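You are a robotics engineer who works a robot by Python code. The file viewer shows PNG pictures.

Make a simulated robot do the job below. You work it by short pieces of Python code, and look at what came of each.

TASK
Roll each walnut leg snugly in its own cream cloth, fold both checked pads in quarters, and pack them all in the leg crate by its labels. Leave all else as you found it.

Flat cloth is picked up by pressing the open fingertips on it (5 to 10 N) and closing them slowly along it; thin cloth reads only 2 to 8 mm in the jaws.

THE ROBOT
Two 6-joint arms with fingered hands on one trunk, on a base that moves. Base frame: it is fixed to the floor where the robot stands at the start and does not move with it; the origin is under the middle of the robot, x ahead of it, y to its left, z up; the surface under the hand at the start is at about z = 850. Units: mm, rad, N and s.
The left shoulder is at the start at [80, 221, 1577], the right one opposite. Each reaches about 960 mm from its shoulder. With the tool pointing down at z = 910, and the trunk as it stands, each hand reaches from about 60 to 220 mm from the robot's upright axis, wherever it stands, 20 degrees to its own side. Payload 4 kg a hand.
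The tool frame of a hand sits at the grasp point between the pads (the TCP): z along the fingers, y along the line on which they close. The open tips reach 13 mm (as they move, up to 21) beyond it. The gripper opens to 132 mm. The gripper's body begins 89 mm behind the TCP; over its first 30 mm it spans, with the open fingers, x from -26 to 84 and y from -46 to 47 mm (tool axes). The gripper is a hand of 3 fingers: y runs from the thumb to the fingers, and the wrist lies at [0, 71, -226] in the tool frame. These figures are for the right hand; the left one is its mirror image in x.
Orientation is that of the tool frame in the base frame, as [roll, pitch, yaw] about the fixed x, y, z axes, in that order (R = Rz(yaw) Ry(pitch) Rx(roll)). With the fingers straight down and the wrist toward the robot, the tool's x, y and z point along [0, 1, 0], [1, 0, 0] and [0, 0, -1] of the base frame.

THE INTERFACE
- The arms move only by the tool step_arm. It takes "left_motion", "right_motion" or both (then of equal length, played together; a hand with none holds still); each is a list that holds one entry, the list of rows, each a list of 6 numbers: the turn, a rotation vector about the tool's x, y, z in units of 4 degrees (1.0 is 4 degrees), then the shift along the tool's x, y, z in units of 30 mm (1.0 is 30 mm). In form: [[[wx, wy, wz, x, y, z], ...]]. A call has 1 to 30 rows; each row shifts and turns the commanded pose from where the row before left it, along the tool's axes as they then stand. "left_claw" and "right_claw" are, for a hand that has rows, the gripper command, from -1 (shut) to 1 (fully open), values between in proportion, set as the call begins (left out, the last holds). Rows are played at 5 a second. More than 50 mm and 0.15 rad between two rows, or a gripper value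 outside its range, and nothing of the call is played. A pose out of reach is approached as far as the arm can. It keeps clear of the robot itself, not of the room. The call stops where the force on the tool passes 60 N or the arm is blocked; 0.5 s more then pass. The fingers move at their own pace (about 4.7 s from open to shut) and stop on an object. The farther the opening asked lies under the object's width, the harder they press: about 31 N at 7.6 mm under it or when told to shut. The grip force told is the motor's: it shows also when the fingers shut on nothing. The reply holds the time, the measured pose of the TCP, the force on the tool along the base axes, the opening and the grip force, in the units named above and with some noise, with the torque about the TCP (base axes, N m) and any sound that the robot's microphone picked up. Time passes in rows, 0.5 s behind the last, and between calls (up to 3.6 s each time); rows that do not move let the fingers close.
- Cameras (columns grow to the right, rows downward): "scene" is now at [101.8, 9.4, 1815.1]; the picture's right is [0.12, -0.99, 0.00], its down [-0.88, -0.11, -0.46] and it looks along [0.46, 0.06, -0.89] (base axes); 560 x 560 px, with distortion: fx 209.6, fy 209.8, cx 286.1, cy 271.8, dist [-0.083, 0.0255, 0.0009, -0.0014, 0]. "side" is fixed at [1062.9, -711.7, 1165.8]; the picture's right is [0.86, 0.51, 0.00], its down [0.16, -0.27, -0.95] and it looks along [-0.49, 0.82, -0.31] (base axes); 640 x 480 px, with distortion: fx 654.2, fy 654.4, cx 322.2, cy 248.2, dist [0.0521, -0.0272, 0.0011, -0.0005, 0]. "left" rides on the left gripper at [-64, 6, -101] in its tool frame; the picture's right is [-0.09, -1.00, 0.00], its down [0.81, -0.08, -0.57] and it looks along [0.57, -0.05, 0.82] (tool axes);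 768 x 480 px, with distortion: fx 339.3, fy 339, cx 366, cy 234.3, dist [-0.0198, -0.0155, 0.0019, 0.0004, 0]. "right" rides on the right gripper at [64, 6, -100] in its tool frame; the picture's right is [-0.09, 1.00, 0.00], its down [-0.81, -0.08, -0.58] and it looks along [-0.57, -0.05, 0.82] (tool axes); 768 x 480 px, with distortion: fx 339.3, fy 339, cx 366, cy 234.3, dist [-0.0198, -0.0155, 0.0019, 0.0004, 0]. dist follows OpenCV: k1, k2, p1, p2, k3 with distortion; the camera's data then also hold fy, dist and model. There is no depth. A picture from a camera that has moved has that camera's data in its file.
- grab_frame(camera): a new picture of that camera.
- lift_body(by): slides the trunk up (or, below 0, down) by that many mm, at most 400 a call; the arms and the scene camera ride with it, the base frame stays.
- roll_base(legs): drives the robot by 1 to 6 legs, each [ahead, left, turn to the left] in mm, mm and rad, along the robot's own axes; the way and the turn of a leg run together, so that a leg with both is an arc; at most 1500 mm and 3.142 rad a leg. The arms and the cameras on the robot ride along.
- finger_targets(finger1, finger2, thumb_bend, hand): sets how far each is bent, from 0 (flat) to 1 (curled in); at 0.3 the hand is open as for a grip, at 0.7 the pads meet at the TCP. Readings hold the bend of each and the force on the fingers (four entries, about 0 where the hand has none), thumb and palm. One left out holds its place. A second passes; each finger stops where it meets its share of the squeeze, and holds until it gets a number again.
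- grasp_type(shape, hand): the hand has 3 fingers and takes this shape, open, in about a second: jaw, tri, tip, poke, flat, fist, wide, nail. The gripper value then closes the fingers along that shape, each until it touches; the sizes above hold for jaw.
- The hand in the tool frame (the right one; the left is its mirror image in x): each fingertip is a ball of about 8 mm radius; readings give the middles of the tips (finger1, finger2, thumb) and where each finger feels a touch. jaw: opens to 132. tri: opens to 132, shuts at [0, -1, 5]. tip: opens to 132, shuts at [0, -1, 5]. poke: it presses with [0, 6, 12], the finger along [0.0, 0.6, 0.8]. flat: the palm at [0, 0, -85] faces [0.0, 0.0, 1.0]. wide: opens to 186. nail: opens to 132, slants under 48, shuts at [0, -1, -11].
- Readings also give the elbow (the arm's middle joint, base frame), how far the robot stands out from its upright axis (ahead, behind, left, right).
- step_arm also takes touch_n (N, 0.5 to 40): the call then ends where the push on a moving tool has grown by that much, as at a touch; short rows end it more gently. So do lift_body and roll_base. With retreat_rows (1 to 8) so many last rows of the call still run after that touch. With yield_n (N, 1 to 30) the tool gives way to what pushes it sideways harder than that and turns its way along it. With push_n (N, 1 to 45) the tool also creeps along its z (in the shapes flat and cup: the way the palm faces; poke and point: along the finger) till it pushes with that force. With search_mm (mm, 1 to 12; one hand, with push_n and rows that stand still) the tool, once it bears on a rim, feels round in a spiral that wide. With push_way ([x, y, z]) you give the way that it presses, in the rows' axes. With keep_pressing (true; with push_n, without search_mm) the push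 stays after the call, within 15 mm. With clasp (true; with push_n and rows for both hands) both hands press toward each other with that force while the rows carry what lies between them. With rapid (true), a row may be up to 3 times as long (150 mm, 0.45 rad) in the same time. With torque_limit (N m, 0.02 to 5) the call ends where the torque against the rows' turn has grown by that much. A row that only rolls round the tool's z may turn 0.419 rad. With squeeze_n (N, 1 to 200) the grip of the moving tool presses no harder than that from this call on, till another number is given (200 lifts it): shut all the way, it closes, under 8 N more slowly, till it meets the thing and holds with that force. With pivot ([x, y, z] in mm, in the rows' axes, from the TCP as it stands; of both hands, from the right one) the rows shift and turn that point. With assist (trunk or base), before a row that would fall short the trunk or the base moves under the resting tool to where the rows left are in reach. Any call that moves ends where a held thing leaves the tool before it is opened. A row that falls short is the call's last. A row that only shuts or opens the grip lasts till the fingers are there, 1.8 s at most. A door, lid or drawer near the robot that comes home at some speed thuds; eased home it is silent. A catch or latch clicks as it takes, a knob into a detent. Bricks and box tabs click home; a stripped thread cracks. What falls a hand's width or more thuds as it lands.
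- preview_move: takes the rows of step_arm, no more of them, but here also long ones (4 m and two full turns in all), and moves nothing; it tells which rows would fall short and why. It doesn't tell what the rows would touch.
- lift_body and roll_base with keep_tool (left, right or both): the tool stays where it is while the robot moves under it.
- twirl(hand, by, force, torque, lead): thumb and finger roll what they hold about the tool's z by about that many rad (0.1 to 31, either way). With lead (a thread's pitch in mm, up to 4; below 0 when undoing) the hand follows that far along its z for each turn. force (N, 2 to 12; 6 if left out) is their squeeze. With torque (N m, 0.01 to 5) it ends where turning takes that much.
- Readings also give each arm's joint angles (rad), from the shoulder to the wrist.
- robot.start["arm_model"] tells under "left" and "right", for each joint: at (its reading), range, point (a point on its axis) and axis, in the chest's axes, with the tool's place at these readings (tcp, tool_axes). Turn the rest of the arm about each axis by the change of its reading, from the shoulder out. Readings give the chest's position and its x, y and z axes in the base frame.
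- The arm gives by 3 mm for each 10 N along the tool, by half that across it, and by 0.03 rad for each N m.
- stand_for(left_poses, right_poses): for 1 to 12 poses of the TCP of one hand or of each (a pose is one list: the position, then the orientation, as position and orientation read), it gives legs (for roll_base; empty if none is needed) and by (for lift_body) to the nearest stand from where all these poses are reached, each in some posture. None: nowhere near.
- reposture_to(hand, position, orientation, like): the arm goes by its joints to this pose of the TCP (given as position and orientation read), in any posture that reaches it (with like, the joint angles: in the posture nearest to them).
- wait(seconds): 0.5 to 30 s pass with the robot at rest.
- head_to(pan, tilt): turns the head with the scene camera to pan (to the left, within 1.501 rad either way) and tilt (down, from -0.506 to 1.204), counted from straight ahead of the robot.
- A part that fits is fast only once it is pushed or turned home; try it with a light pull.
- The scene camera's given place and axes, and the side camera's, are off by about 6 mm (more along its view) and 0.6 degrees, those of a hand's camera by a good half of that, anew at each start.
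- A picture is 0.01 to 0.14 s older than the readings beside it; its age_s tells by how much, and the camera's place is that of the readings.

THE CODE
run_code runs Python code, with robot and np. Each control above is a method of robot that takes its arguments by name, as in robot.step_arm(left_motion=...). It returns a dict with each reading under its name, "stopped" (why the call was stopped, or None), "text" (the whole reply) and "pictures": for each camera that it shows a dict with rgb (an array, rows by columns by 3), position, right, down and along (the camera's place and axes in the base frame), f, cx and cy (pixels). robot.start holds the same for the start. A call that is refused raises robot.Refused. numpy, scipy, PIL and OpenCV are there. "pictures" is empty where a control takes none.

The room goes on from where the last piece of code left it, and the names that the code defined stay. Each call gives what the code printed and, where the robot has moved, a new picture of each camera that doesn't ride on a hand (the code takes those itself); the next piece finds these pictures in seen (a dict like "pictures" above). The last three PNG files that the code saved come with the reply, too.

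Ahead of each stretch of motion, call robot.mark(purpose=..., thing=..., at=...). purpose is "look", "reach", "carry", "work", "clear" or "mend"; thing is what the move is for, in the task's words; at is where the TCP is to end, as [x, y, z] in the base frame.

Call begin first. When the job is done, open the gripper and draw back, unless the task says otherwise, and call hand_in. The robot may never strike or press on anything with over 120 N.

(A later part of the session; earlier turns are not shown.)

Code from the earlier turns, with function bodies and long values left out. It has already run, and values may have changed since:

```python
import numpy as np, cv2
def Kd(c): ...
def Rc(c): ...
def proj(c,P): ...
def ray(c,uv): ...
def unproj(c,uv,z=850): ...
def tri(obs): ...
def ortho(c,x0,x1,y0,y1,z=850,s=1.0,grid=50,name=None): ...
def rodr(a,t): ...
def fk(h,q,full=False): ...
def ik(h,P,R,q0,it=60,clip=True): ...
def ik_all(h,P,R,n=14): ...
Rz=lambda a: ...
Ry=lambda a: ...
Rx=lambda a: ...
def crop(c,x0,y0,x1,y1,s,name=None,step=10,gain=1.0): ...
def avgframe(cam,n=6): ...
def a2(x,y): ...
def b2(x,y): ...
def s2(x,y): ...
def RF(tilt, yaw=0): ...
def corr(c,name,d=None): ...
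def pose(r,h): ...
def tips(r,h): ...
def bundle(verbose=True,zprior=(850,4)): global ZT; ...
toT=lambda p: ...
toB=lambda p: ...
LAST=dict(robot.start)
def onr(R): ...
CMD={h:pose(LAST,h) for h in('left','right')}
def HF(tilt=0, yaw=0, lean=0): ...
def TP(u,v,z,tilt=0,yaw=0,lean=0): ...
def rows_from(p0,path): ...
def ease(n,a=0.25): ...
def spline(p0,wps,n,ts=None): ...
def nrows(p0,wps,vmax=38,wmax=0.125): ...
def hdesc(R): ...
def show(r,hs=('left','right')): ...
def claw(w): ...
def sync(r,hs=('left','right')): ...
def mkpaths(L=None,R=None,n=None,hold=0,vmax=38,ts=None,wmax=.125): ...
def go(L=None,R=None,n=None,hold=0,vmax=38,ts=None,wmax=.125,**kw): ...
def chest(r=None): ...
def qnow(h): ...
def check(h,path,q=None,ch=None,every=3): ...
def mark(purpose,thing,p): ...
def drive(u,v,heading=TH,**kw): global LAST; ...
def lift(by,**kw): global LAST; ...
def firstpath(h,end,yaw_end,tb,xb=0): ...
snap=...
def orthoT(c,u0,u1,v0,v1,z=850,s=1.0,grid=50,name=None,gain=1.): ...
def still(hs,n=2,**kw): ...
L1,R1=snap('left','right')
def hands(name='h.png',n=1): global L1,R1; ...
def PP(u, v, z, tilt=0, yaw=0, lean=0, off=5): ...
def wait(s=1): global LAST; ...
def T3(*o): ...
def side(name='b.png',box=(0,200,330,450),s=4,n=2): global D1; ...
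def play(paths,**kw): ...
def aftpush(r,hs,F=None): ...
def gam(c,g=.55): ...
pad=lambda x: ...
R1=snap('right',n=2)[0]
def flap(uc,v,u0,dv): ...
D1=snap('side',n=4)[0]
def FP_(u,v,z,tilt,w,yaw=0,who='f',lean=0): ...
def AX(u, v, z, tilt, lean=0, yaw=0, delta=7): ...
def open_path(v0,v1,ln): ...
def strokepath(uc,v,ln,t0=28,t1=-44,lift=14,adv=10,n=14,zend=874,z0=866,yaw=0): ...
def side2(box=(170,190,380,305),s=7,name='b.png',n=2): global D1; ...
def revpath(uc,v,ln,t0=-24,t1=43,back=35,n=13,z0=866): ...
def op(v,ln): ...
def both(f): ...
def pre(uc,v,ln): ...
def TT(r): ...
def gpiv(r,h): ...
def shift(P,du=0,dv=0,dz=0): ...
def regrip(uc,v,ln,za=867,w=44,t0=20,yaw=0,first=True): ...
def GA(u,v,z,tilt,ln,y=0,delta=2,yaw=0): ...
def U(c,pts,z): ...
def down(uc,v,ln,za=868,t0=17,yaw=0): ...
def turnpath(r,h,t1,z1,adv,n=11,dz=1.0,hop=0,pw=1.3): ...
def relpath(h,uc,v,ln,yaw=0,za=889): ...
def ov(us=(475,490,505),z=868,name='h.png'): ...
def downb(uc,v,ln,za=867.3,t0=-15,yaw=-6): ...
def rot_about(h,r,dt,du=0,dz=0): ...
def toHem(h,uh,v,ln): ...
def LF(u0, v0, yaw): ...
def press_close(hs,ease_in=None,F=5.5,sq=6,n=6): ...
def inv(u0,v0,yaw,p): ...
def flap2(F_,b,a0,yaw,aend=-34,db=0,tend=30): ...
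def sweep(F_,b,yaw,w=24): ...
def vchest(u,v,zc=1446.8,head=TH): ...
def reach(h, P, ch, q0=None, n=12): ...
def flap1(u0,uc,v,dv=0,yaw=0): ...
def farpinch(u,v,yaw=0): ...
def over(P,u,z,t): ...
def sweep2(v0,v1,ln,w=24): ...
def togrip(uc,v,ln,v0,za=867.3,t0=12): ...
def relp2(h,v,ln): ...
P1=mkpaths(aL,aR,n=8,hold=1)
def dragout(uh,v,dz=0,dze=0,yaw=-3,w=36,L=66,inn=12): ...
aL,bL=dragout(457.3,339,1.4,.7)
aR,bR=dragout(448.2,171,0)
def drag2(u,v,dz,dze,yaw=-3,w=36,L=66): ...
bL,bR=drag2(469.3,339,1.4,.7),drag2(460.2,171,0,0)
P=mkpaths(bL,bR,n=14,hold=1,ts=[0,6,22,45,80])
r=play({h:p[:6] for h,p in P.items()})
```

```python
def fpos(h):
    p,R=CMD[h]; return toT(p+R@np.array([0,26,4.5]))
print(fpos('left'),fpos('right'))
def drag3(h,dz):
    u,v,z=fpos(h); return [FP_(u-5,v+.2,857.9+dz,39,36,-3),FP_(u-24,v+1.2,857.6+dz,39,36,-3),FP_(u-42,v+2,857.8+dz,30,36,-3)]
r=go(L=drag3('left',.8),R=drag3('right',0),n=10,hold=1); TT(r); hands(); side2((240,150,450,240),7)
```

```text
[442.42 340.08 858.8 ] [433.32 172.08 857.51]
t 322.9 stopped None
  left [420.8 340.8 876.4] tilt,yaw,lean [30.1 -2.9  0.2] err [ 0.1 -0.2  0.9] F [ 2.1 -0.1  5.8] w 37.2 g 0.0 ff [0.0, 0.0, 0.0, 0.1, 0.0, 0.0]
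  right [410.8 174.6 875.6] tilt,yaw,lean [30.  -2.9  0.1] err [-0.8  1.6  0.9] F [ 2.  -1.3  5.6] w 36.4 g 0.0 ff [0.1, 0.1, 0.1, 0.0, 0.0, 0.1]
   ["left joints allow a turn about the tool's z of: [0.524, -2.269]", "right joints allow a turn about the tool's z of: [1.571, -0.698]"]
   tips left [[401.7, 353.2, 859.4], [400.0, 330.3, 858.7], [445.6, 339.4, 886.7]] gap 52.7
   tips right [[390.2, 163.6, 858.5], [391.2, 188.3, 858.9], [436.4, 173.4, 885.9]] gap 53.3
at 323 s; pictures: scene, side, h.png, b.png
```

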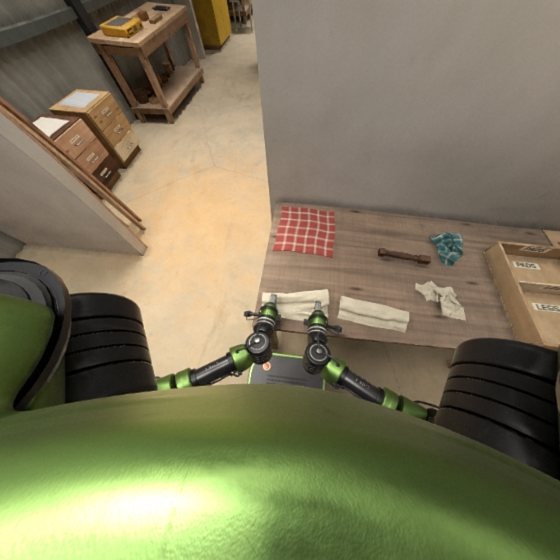

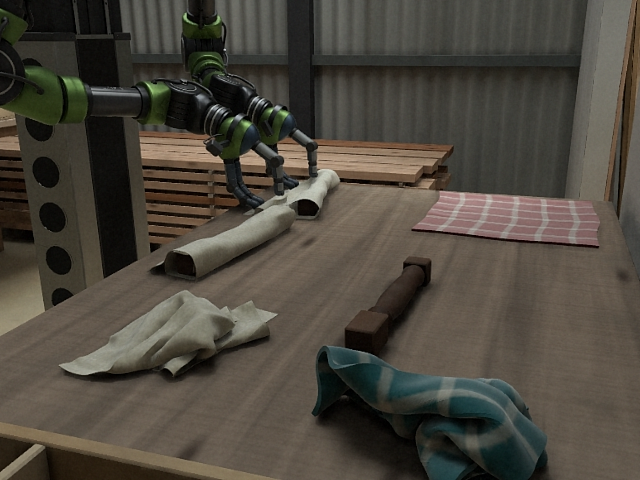

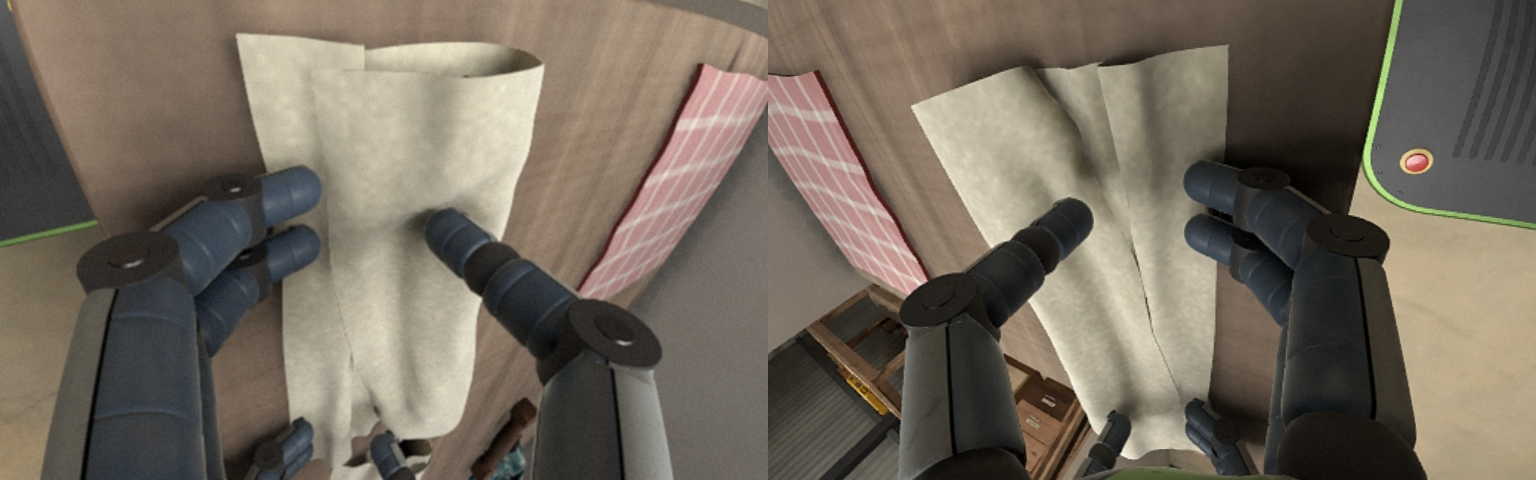

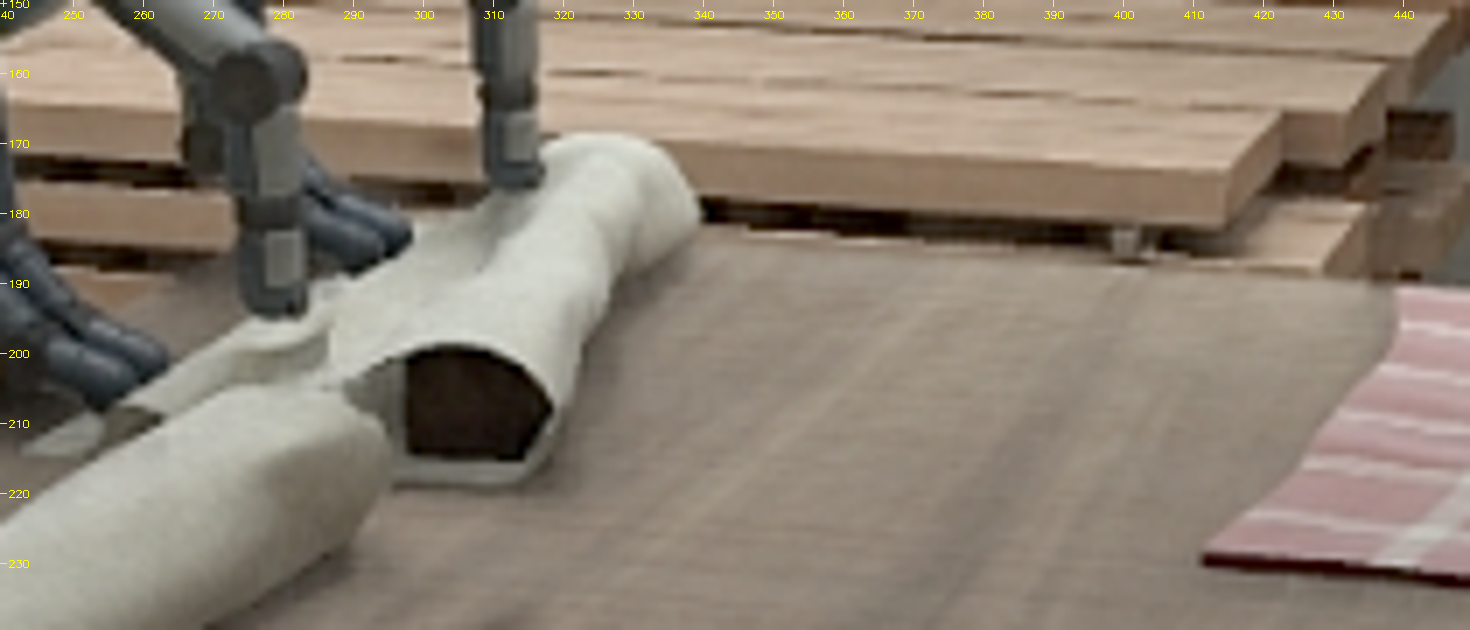

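```python
hands(n=3)
crop(gam(L1,1.4),220,10,560,250,4,'a.png',20); crop(gam(R1,1.2),130,20,480,270,4,'c.png',20)
S1=snap('scene',n=4)[0]; orthoT(gam(S1,1.5),340,560,80,430,860,3.5,20,'o.png',1.0)
print('leg',U(D1,[(298,214.5),(314,215.5)],852))
print('L',U(L1,[(236,33),(363,45),(312,70),(365,68),(541,66),(480,42)],857))
print('R',U(R1,[(1228-768,45),(1135-768,64),(1100-768,66),(1035-768,67),(912-768,106)],857))
```

```text
leg [[483.7, 143.8, 852.0], [513.5, 145.4, 852.0]]
L [[389.3, 398.5, 857.0], [425.5, 395.1, 857.0], [409.0, 389.0, 857.0], [426.6, 388.7, 857.0], [513.9, 386.6, 857.0], [474.0, 395.7, 857.0]]
R [[382.8, 120.5, 857.0], [415.1, 123.7, 857.0], [429.9, 123.5, 857.0], [462.5, 121.8, 857.0], [572.5, 135.7, 857.0]]
at 323 s; pictures: a.png, c.png, o.png
```

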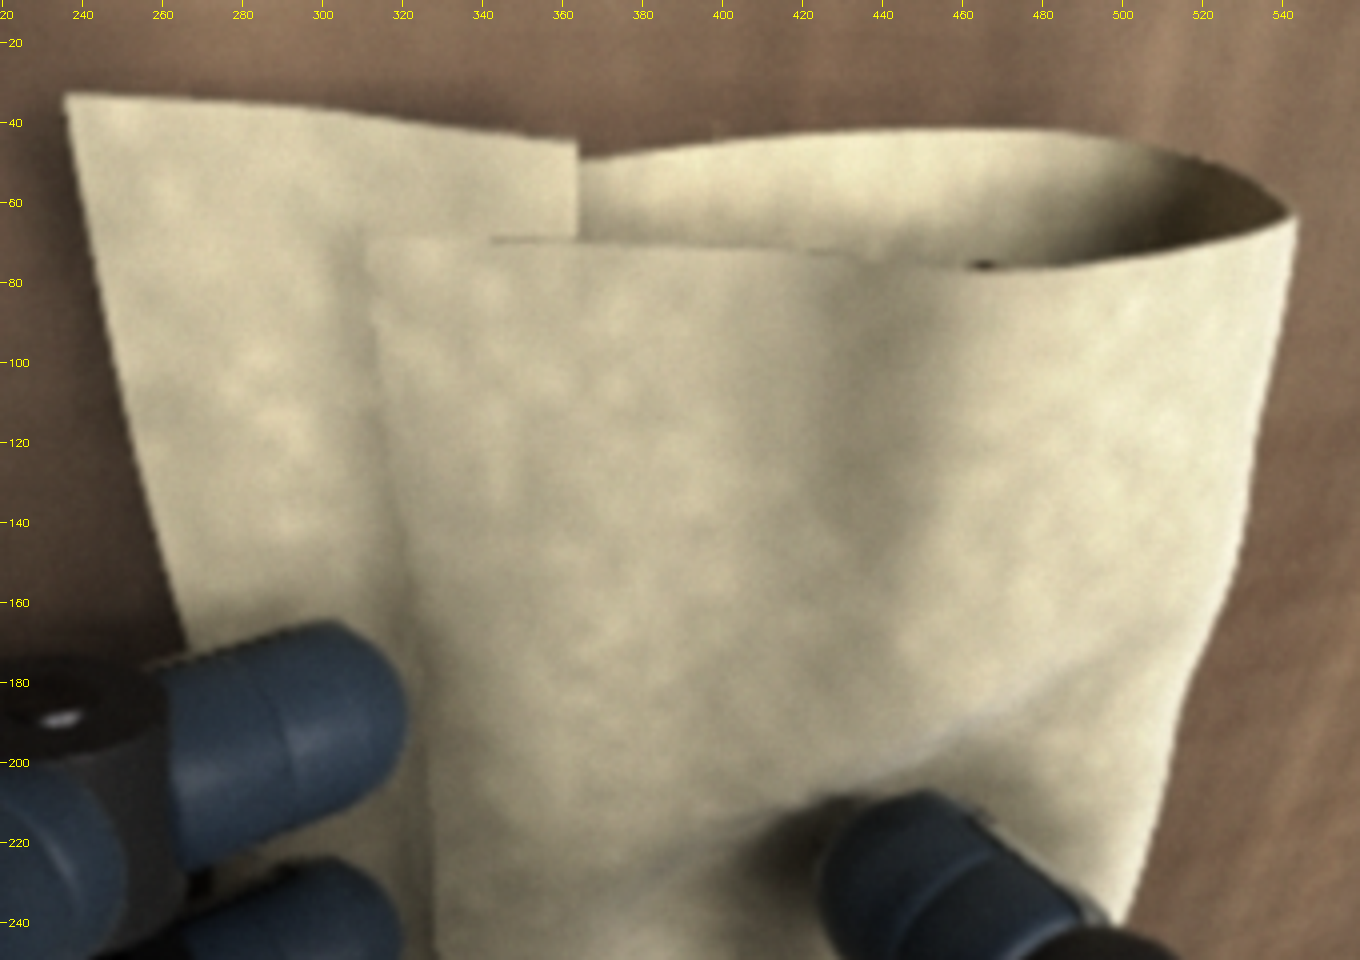

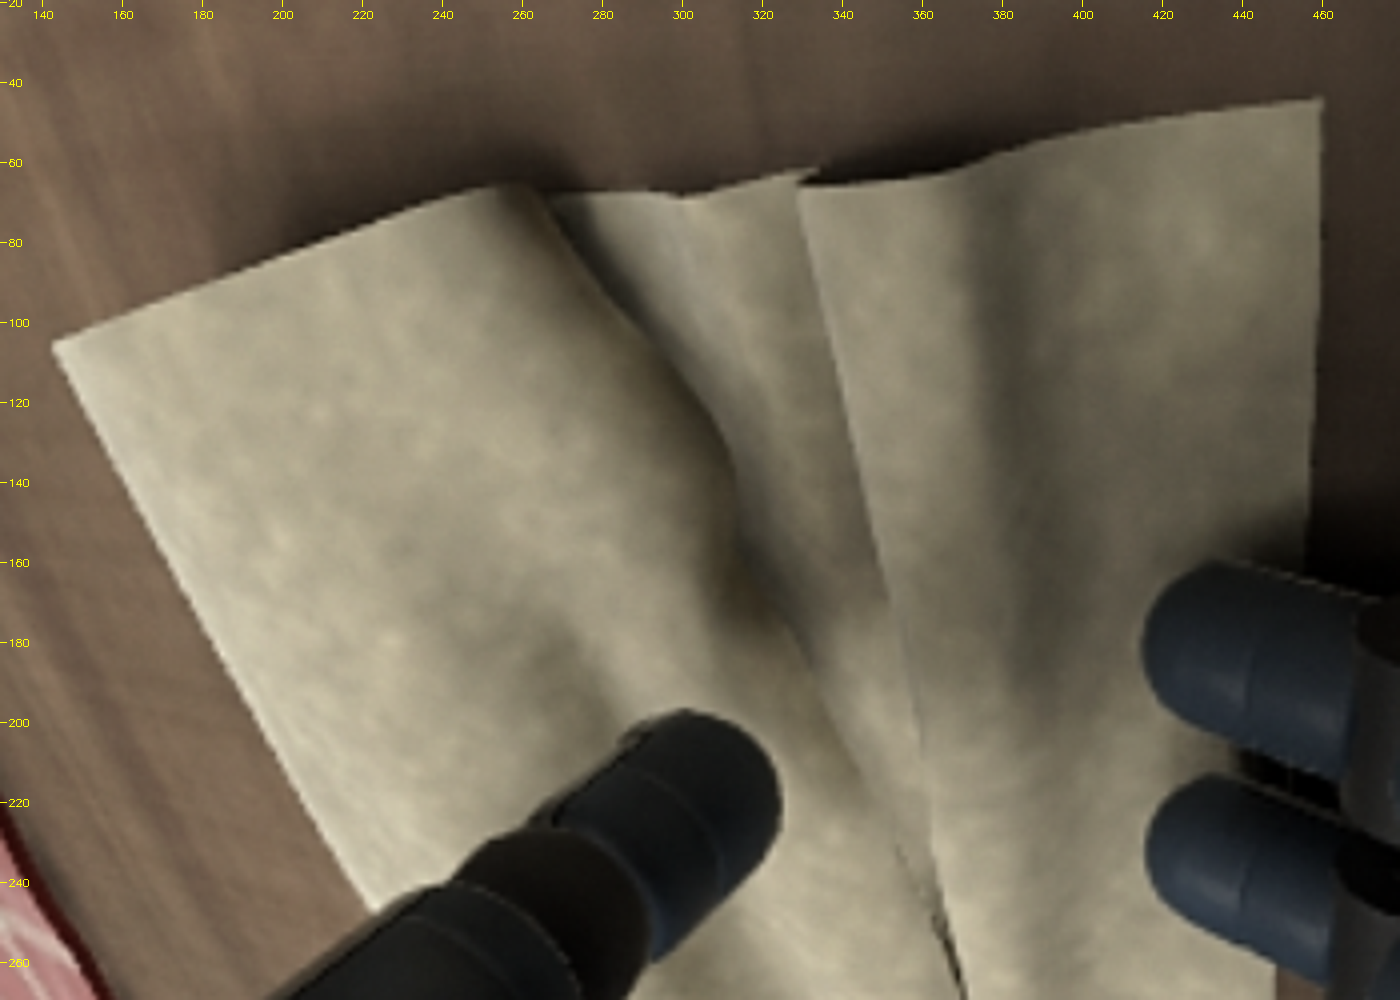

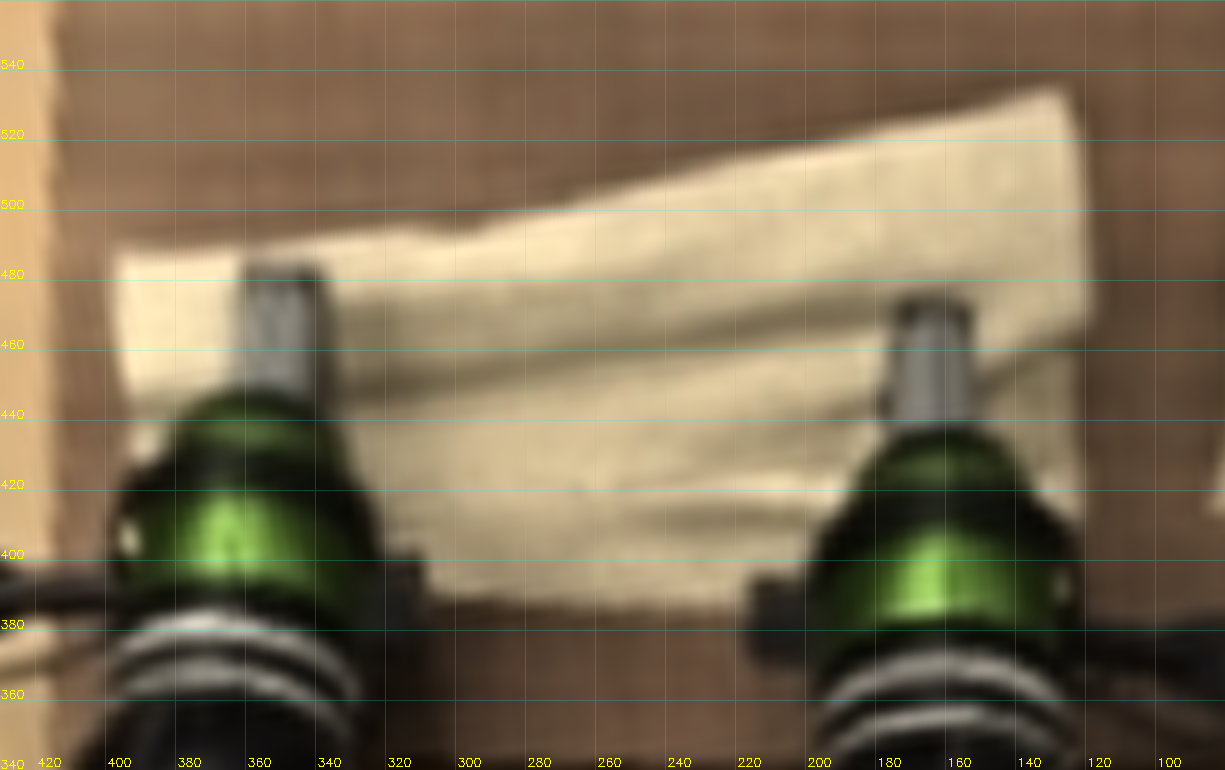

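```python
u,v,z=fpos('left'); print(u,v,z)
WL=[FP_(u-1,v,864,30,36,-1),FP_(u-7,v,865,17,36,1),FP_(392.5,v,860.8,6,36,2)]
mark('mend','draw the near hem of the cream cloth out flat',WL[-1])
r=go(L=WL,n=7,hold=1); TT(r); hands('a.png')
```

```text
400.418745796276 342.08343085316085 858.5999999999999
t 324.9 stopped None
  left [417.  342.9 867.6] tilt,yaw,lean [6.  1.9 0.1] err [-0.9 -0.1 -0.4] F [-1.  -0.2  2.1] w 36.9 g 0.1 ff [0.0, 0.0, 0.1, 0.1, 0.0, 0.0]
   ["left joints allow a turn about the tool's z of: [0.349, -1.396]"]
   tips left [[391.6, 353.4, 860.1], [393.1, 330.2, 860.5], [444.7, 343.9, 866.1]] gap 52.8
   tips right [[390.2, 163.7, 859.0], [391.3, 188.5, 859.4], [436.5, 173.5, 886.4]] gap 53.3
at 325 s; pictures: scene, side, a.png
```

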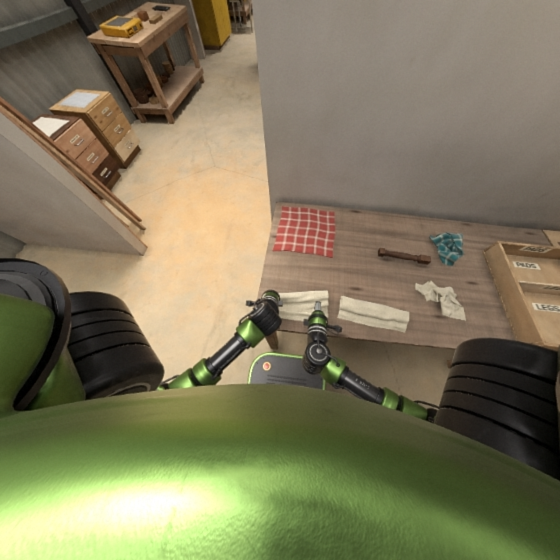

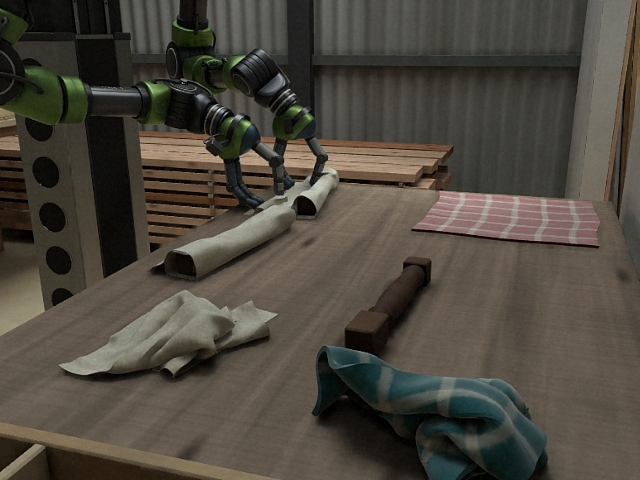

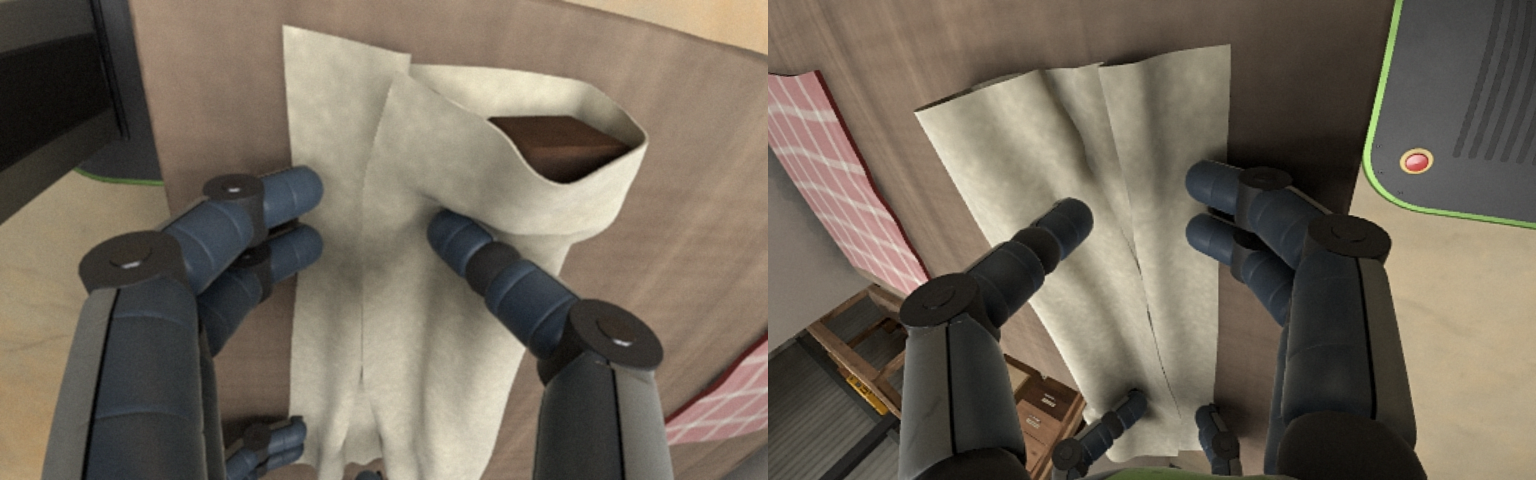

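```python
P={'left':spline(CMD['left'],[shift(CMD['left'],14,0,0)],12)}
r=play(P,lw=100,push_n=3.5); aftpush(r,['left'],3.5); TT(r); hands(); side2((240,150,450,240),7)
```

```text
t 329.0 stopped None
  left [413.9 343.4 865.4] tilt,yaw,lean [4.  2.1 0.3] err [-18.    0.4  -2.6] F [-43.5  -4.7  -0.9] w 103.5 g 0.0 ff [21.6, 23.6, 0.1, 0.1, 0.0, 0.1]
   ['left_touch: [[-7.4, 70.3, 12.9], [16.4, 71.1, 11.1], -]', "left joints allow a turn about the tool's z of: [0.349, -1.396]"]
   tips left [[348.0, 353.4, 856.7], [349.2, 329.0, 857.3], [473.6, 345.4, 865.3]] gap 125.3
   tips right [[386.8, 163.0, 858.9], [387.9, 187.8, 859.3], [433.0, 172.8, 886.5]] gap 53.3
at 329 s; pictures: scene, side, h.png, b.png
```

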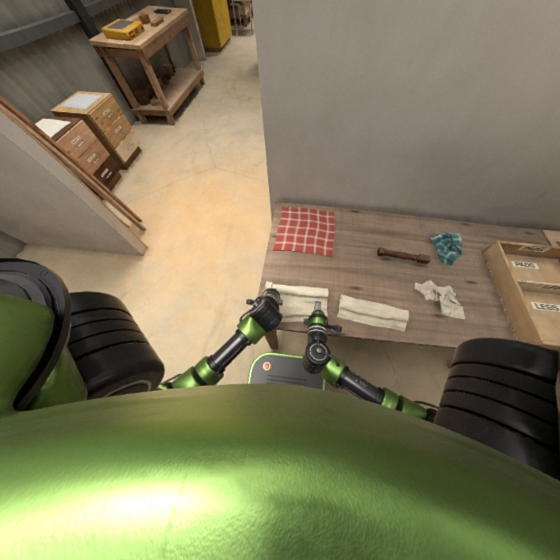

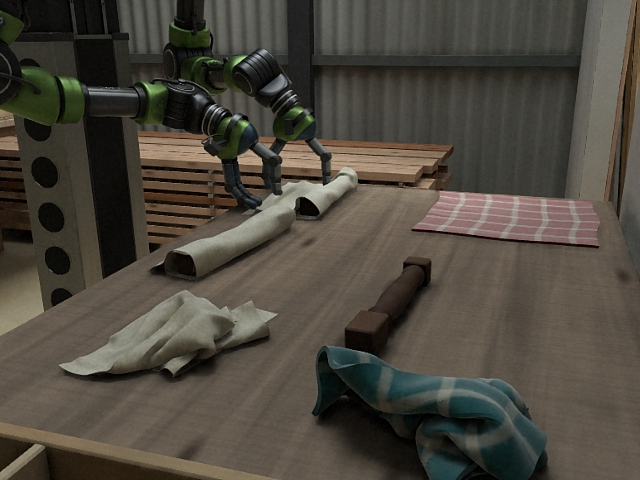

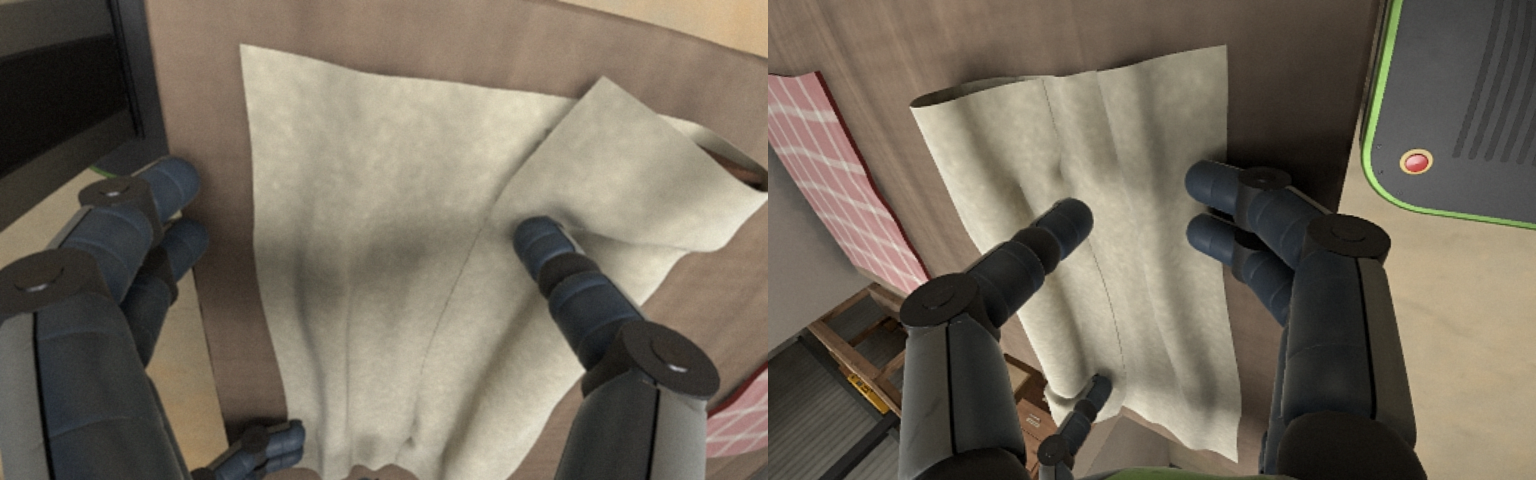

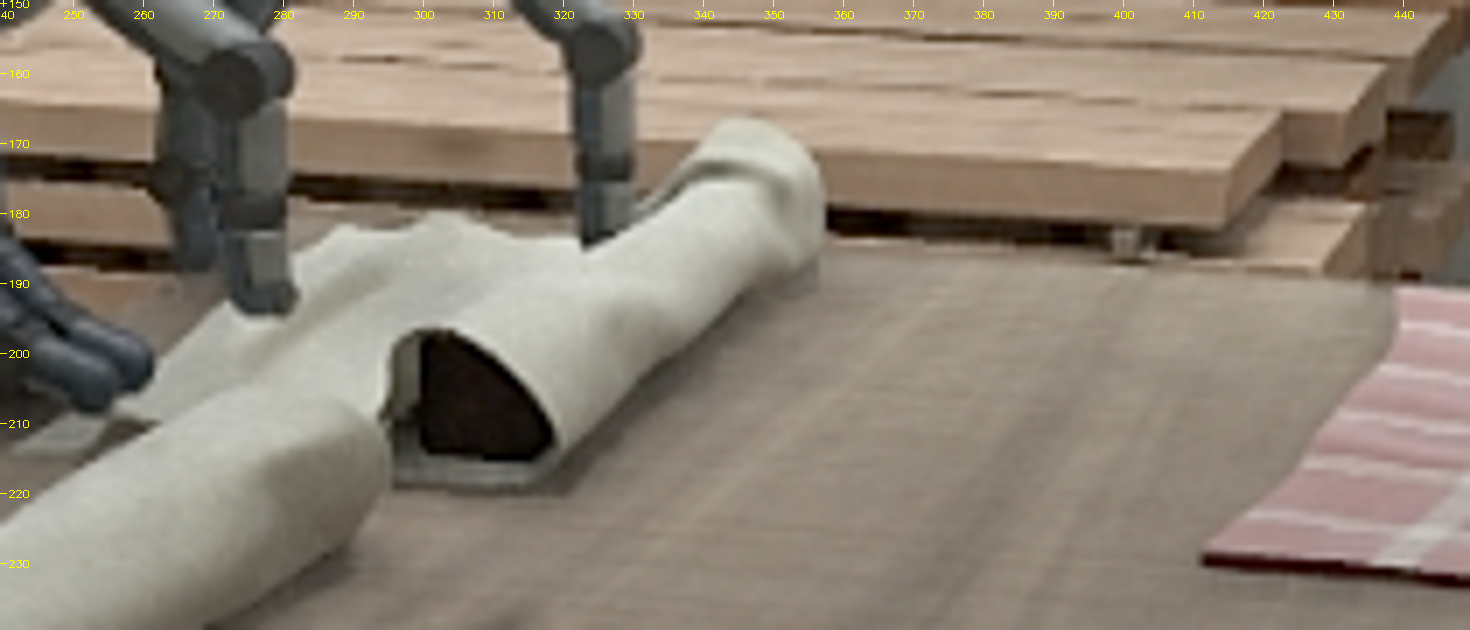

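```python
p,R=pose(LAST,'left'); CMD['left']=(p+toB([18,0,0]),CMD['left'][1])
mark('mend','free the left fingers from the table edge',shift(CMD['left'],-16,0,16))
r=go(L=[shift(CMD['left'],-15,0,1),shift(CMD['left'],-17,0,16)],n=5,hold=1); TT(r); show(r); print(r['robot x, y, heading'],toT(list(r['robot x, y, heading'][:2])+[0]))
hands(); side2((240,150,450,240),7)
```

```text
t 330.8 stopped None
  left [413.6 342.8 884. ] tilt,yaw,lean [6.2 1.9 0.1] err [-1.3 -0.5  2.6] F [0.6 0.1 0.4] w 100.1 g 0.2 ff [0.0, 0.0, 0.0, 0.0, 0.1, 0.1]
   ["left joints allow a turn about the tool's z of: [0.349, -1.222]"]
   tips left [[356.2, 352.8, 871.6], [357.6, 329.3, 872.4], [473.2, 344.7, 886.2]] gap 117.2
   tips right [[390.3, 162.9, 858.2], [392.6, 187.2, 858.5], [436.4, 173.2, 885.5]] gap 52.5
t 330.8 stopped None
  left [413.6 342.8 884. ] tilt,yaw,lean [6.2 1.9 0.1] err [-1.3 -0.5  2.6] F [0.6 0.1 0.4] w 100.1 g 0.2 ff [0.0, 0.0, 0.0, 0.0, 0.1, 0.1]
  right [410.7 174.4 875.2] tilt,yaw,lean [30.  -3.   0.1] err [-0.8  1.4  0.5] F [ 0.2 -1.1  5.6] w 35.6 g 0.1 ff [0.1, 0.0, 0.0, 0.0, 0.0, 0.0]
   ["left joints allow a turn about the tool's z of: [0.349, -1.222]"]
[20.8, 269.6, 0.221] [ 79.91 258.32   0.  ]
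at 331 s; pictures: scene, side, h.png, b.png
```

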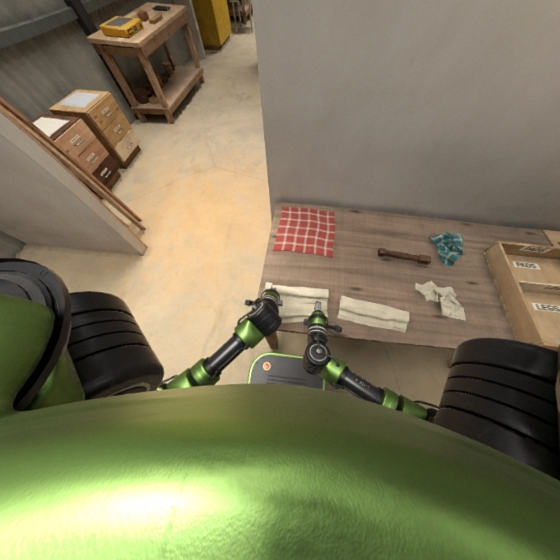

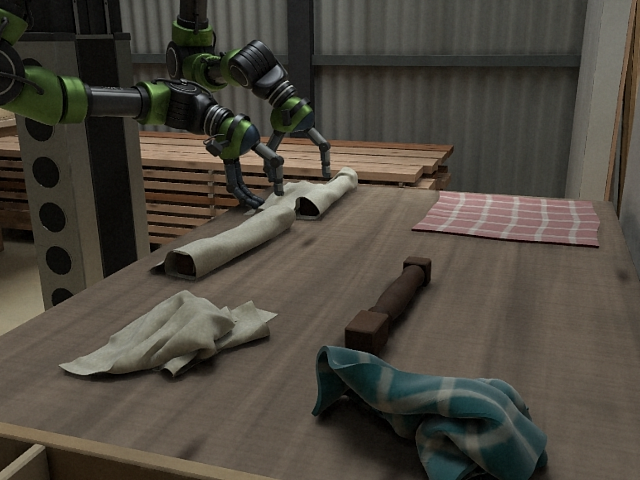

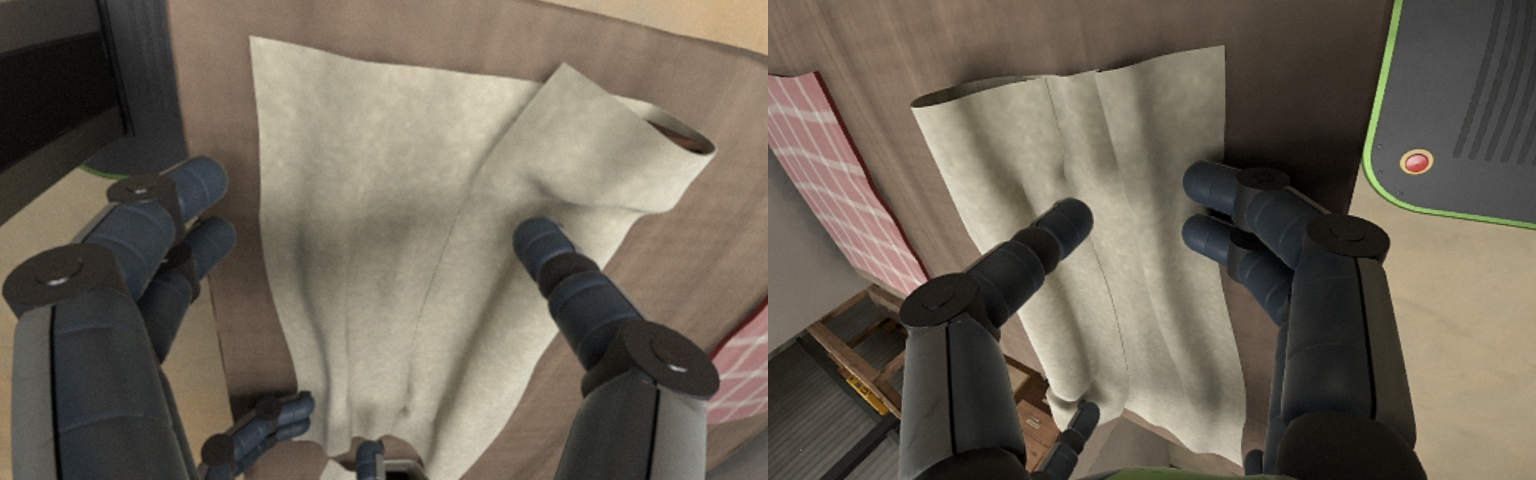

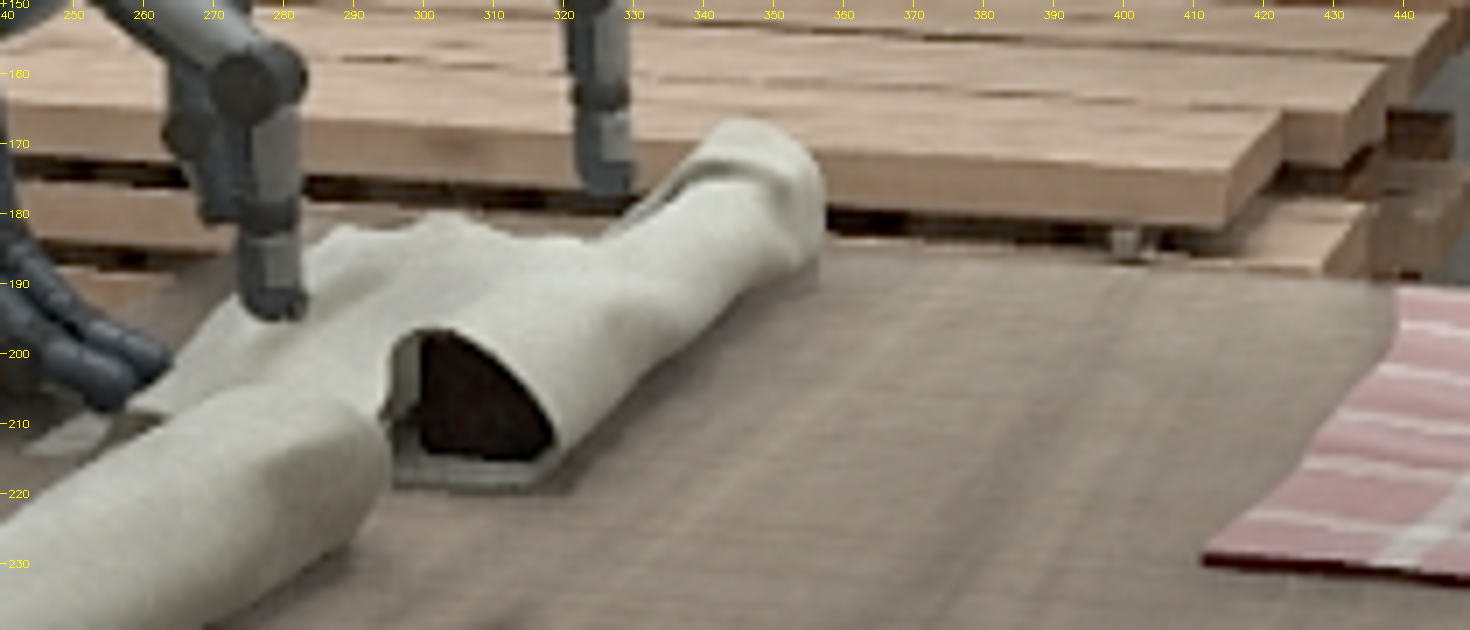

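```python
CMD['left']=(CMD['left'][0]+toB([-0.8,0,0])+[0,0,3],CMD['left'][1])
print('leg',U(D1,[(300,214.5),(314,215.5)],852))
print('hem L',U(L1,[(250,37),(258,130),(261,220),(275,310),(296,385)],853),'R',U(R1,[(1225-768,45),(1226-768,150),(1232-768,300),(1247-768,410),(1241-768,465)],853))
print('flap hem L',U(L1,[(563,62),(470,185),(430,290),(410,400)],856),'R',U(R1,[(1045-768,78),(1062-768,170),(1110-768,280),(1128-768,370)],856))
print('edge',U(L1,[(172,0),(185,150),(215,300),(232,400)],850))
S1=snap('scene',n=4)[0]; orthoT(gam(S1,1.5),340,560,80,430,870,3.5,20,'o.png',1.0)
print('front',U(L1,[(715,152),(670,210),(560,330),(470,465)],868),U(R1,[(911-768,106),(970-768,230),(1045-768,370)],868))
```

```text
leg [[487.1, 144.8, 852.0], [513.5, 145.4, 852.0]]
hem L [[371.2, 394.1, 853.0], [372.5, 364.1, 853.0], [372.1, 325.0, 853.0], [376.8, 269.4, 853.0], [388.5, 199.4, 853.0]] R [[384.8, 120.6, 853.0], [384.4, 154.0, 853.0], [381.1, 226.6, 853.0], [370.2, 313.9, 853.0], [370.7, 389.7, 853.0]]
flap hem L [[478.0, 400.2, 856.0], [458.6, 349.8, 856.0], [456.0, 288.7, 856.0], [468.0, 181.6, 856.0]] R [[459.1, 126.1, 856.0], [463.8, 167.7, 856.0], [450.0, 234.1, 856.0], [453.4, 321.5, 856.0]]
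edge [[347.7, 401.7, 850.0], [344.8, 353.0, 850.0], [346.7, 273.0, 850.0], [346.4, 178.1, 850.0]]
front [[553.4, 379.5, 868.0], [550.2, 351.4, 868.0], [534.4, 270.9, 868.0], [538.8, 91.8, 868.0]] [[550.3, 132.6, 868.0], [550.0, 212.8, 868.0], [539.2, 358.9, 868.0]]
at 331 s; pictures: o.png
```

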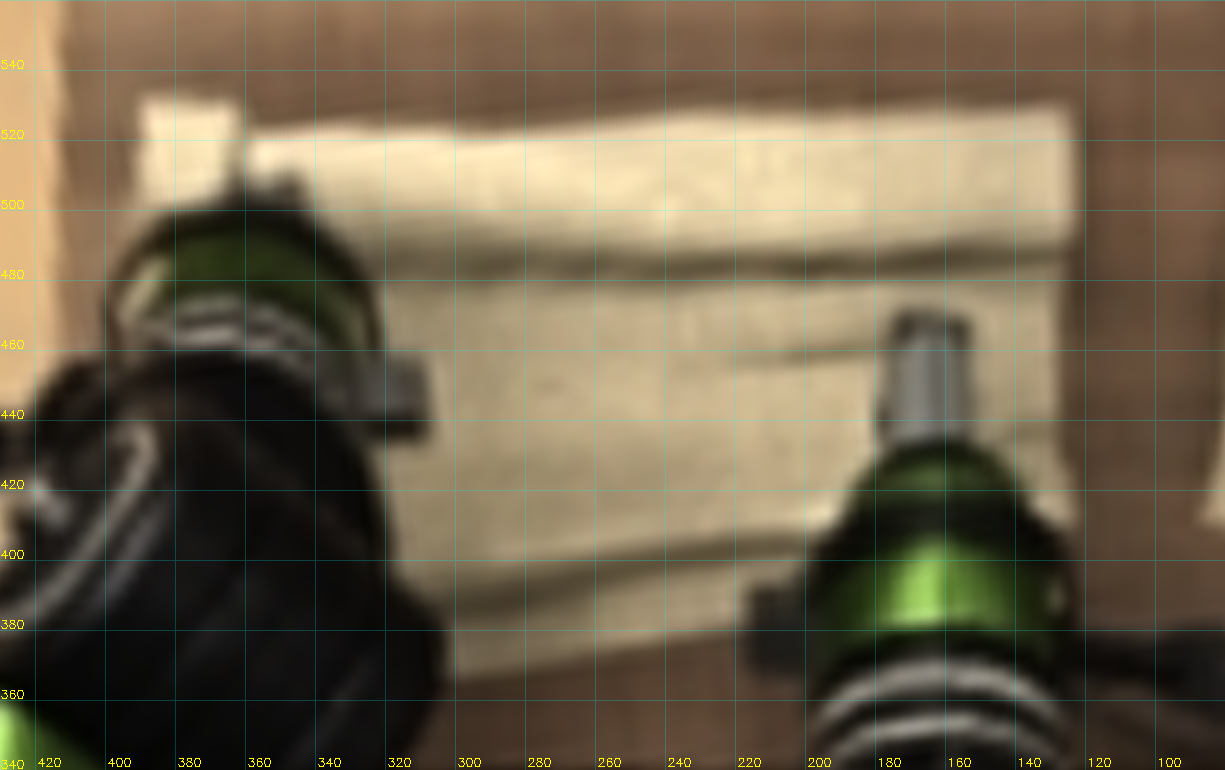

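```python
u,v,z=fpos('right')
PL=TP(403.5,341,865.3,0,2); PR=TP(405,174,865.0,0,2)
WR=[FP_(u-7,v,858.3,22,36,-1),FP_(379.5,v,859.6,8,36,1),PR]
pl=spline(CMD['left'],[TP(405,341.5,880,1,2),PL],13,ts=[0,3,1+3]); pr=spline(CMD['right'],WR,13)
mark('reach','near hem of the cream cloth',PL)
r=play({'left':pl+[PL],'right':pr+[PR]},lw=36); TT(r)
hands()
```

```text
t 334.3 stopped None
  left [403.1 341.  865.4] tilt,yaw,lean [ 0.3  1.9 -0. ] err [-0.4 -0.   0.1] F [0.6 0.3 1.5] w 35.9 g 0.1 ff [0.0, 0.1, 0.0, 0.1, 0.0, 0.0]
  right [404.3 175.5 865.4] tilt,yaw,lean [0.1 1.9 0. ] err [-0.7  1.5  0.4] F [-0.8 -0.3  4.7] w 36.9 g 0.0 ff [0.1, 0.0, 0.1, 0.0, 0.1, 0.0]
   ["left joints allow a turn about the tool's z of: [0.349, -1.222]", "right joints allow a turn about the tool's z of: [1.222, -0.349]"]
   tips left [[377.0, 352.1, 859.7], [377.5, 327.4, 860.7], [430.2, 341.7, 861.3]] gap 53.0
   tips right [[377.1, 163.2, 858.8], [376.9, 186.1, 860.1], [431.7, 176.7, 861.5]] gap 54.8
at 334 s; pictures: scene, side, h.png
```

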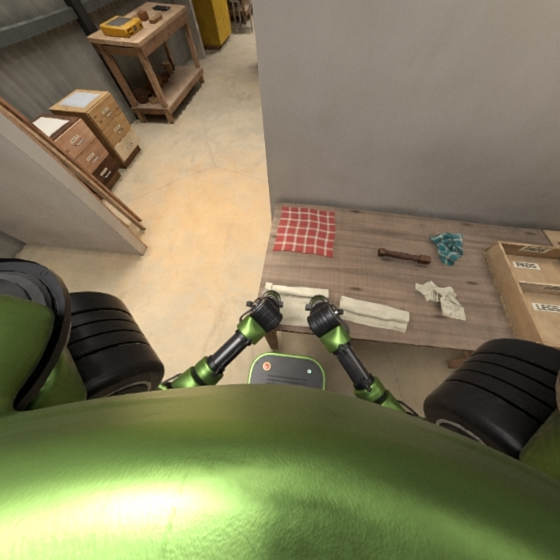

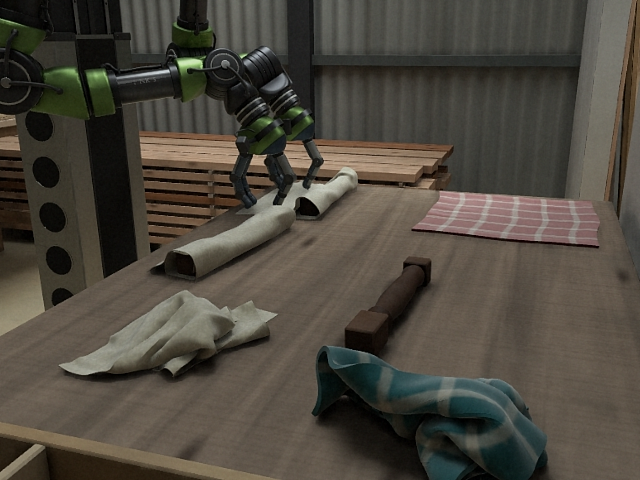

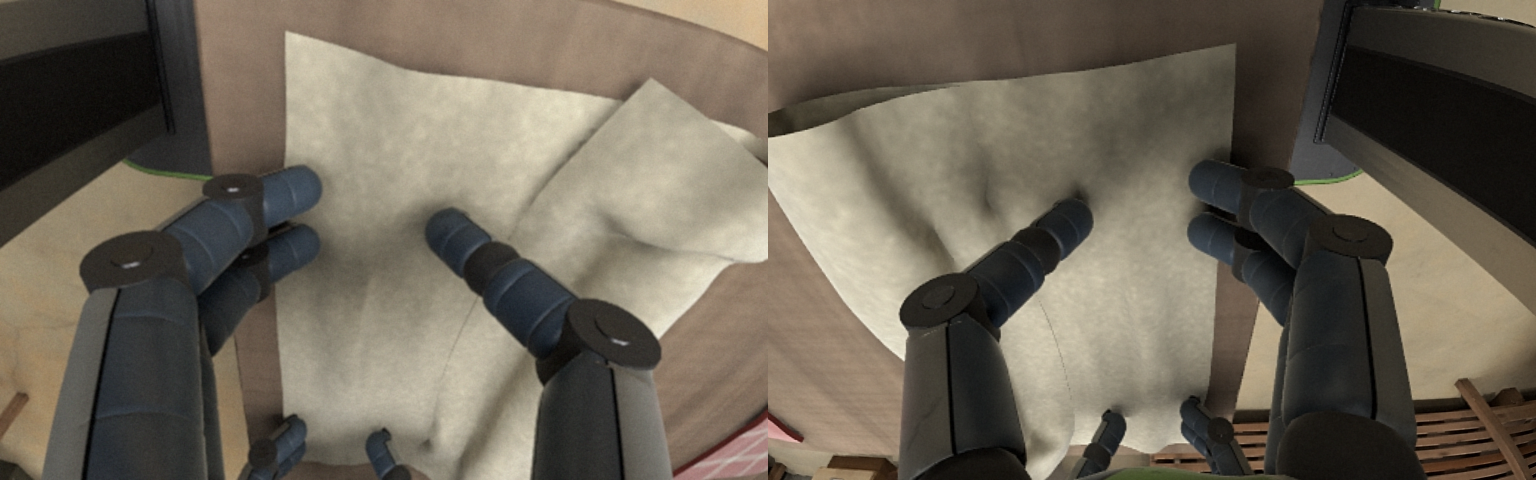

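```python
mark('work','pinch the near hem of the cream cloth',CMD['right'])
r=press_close(['left','right'],{'left':(0,-4),'right':(0,4)})
hands(); side2((220,150,430,240),7)
```

```text
t 335.1 stopped None
  left [403.1 341.  864.8] tilt,yaw,lean [0.2 1.9 0. ] err [-0.4 -0.  -0.5] F [-0.1  0.5  5.3] w 36.9 g 0.1 ff [0.0, 0.0, 0.0, 0.0, 0.0, 0.0]
  right [403.9 175.5 865.3] tilt,yaw,lean [0.1 1.9 0. ] err [-1.1  1.5  0.3] F [-0.6 -0.7  4.4] w 36.1 g 0.1 ff [0.0, 0.1, 0.0, 0.0, 0.1, 0.0]
   ['left_mean force: [-0.04, 0.34, 3.43]', 'right_mean force: [-0.55, -0.79, 4.72]', "left joints allow a turn about the tool's z of: [0.349, -1.222]", "right joints allow a turn about the tool's z of: [1.222, -0.349]"]
t 338.5 stopped None
  left [403.5 337.2 865.7] tilt,yaw,lean [0.3 2.1 0.1] err [0.4 0.2 2.5] F [0.7 1.8 6. ] w 0.0 g 5.6 ff [0.0, 0.0, 0.0, 0.0, 0.1, 0.0]
  right [404.5 178.  866.1] tilt,yaw,lean [ 0.4  1.9 -0. ] err [ 0.6 -1.6  2.4] F [ 1.  -1.8  5.2] w 0.0 g 5.7 ff [0.1, 0.0, 0.0, 0.0, 0.1, 0.0]
   ["left joints allow a turn about the tool's z of: [0.349, -1.222]", "right joints allow a turn about the tool's z of: [1.222, -0.349]"]
   tips left [[397.6, 348.7, 859.4], [398.9, 324.5, 859.4], [410.6, 337.9, 861.2]] gap 12.4
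   tips right [[398.2, 165.1, 860.0], [397.6, 189.0, 859.7], [410.0, 178.8, 861.7]] gap 12.1
at 339 s; pictures: scene, side, h.png, b.png
```

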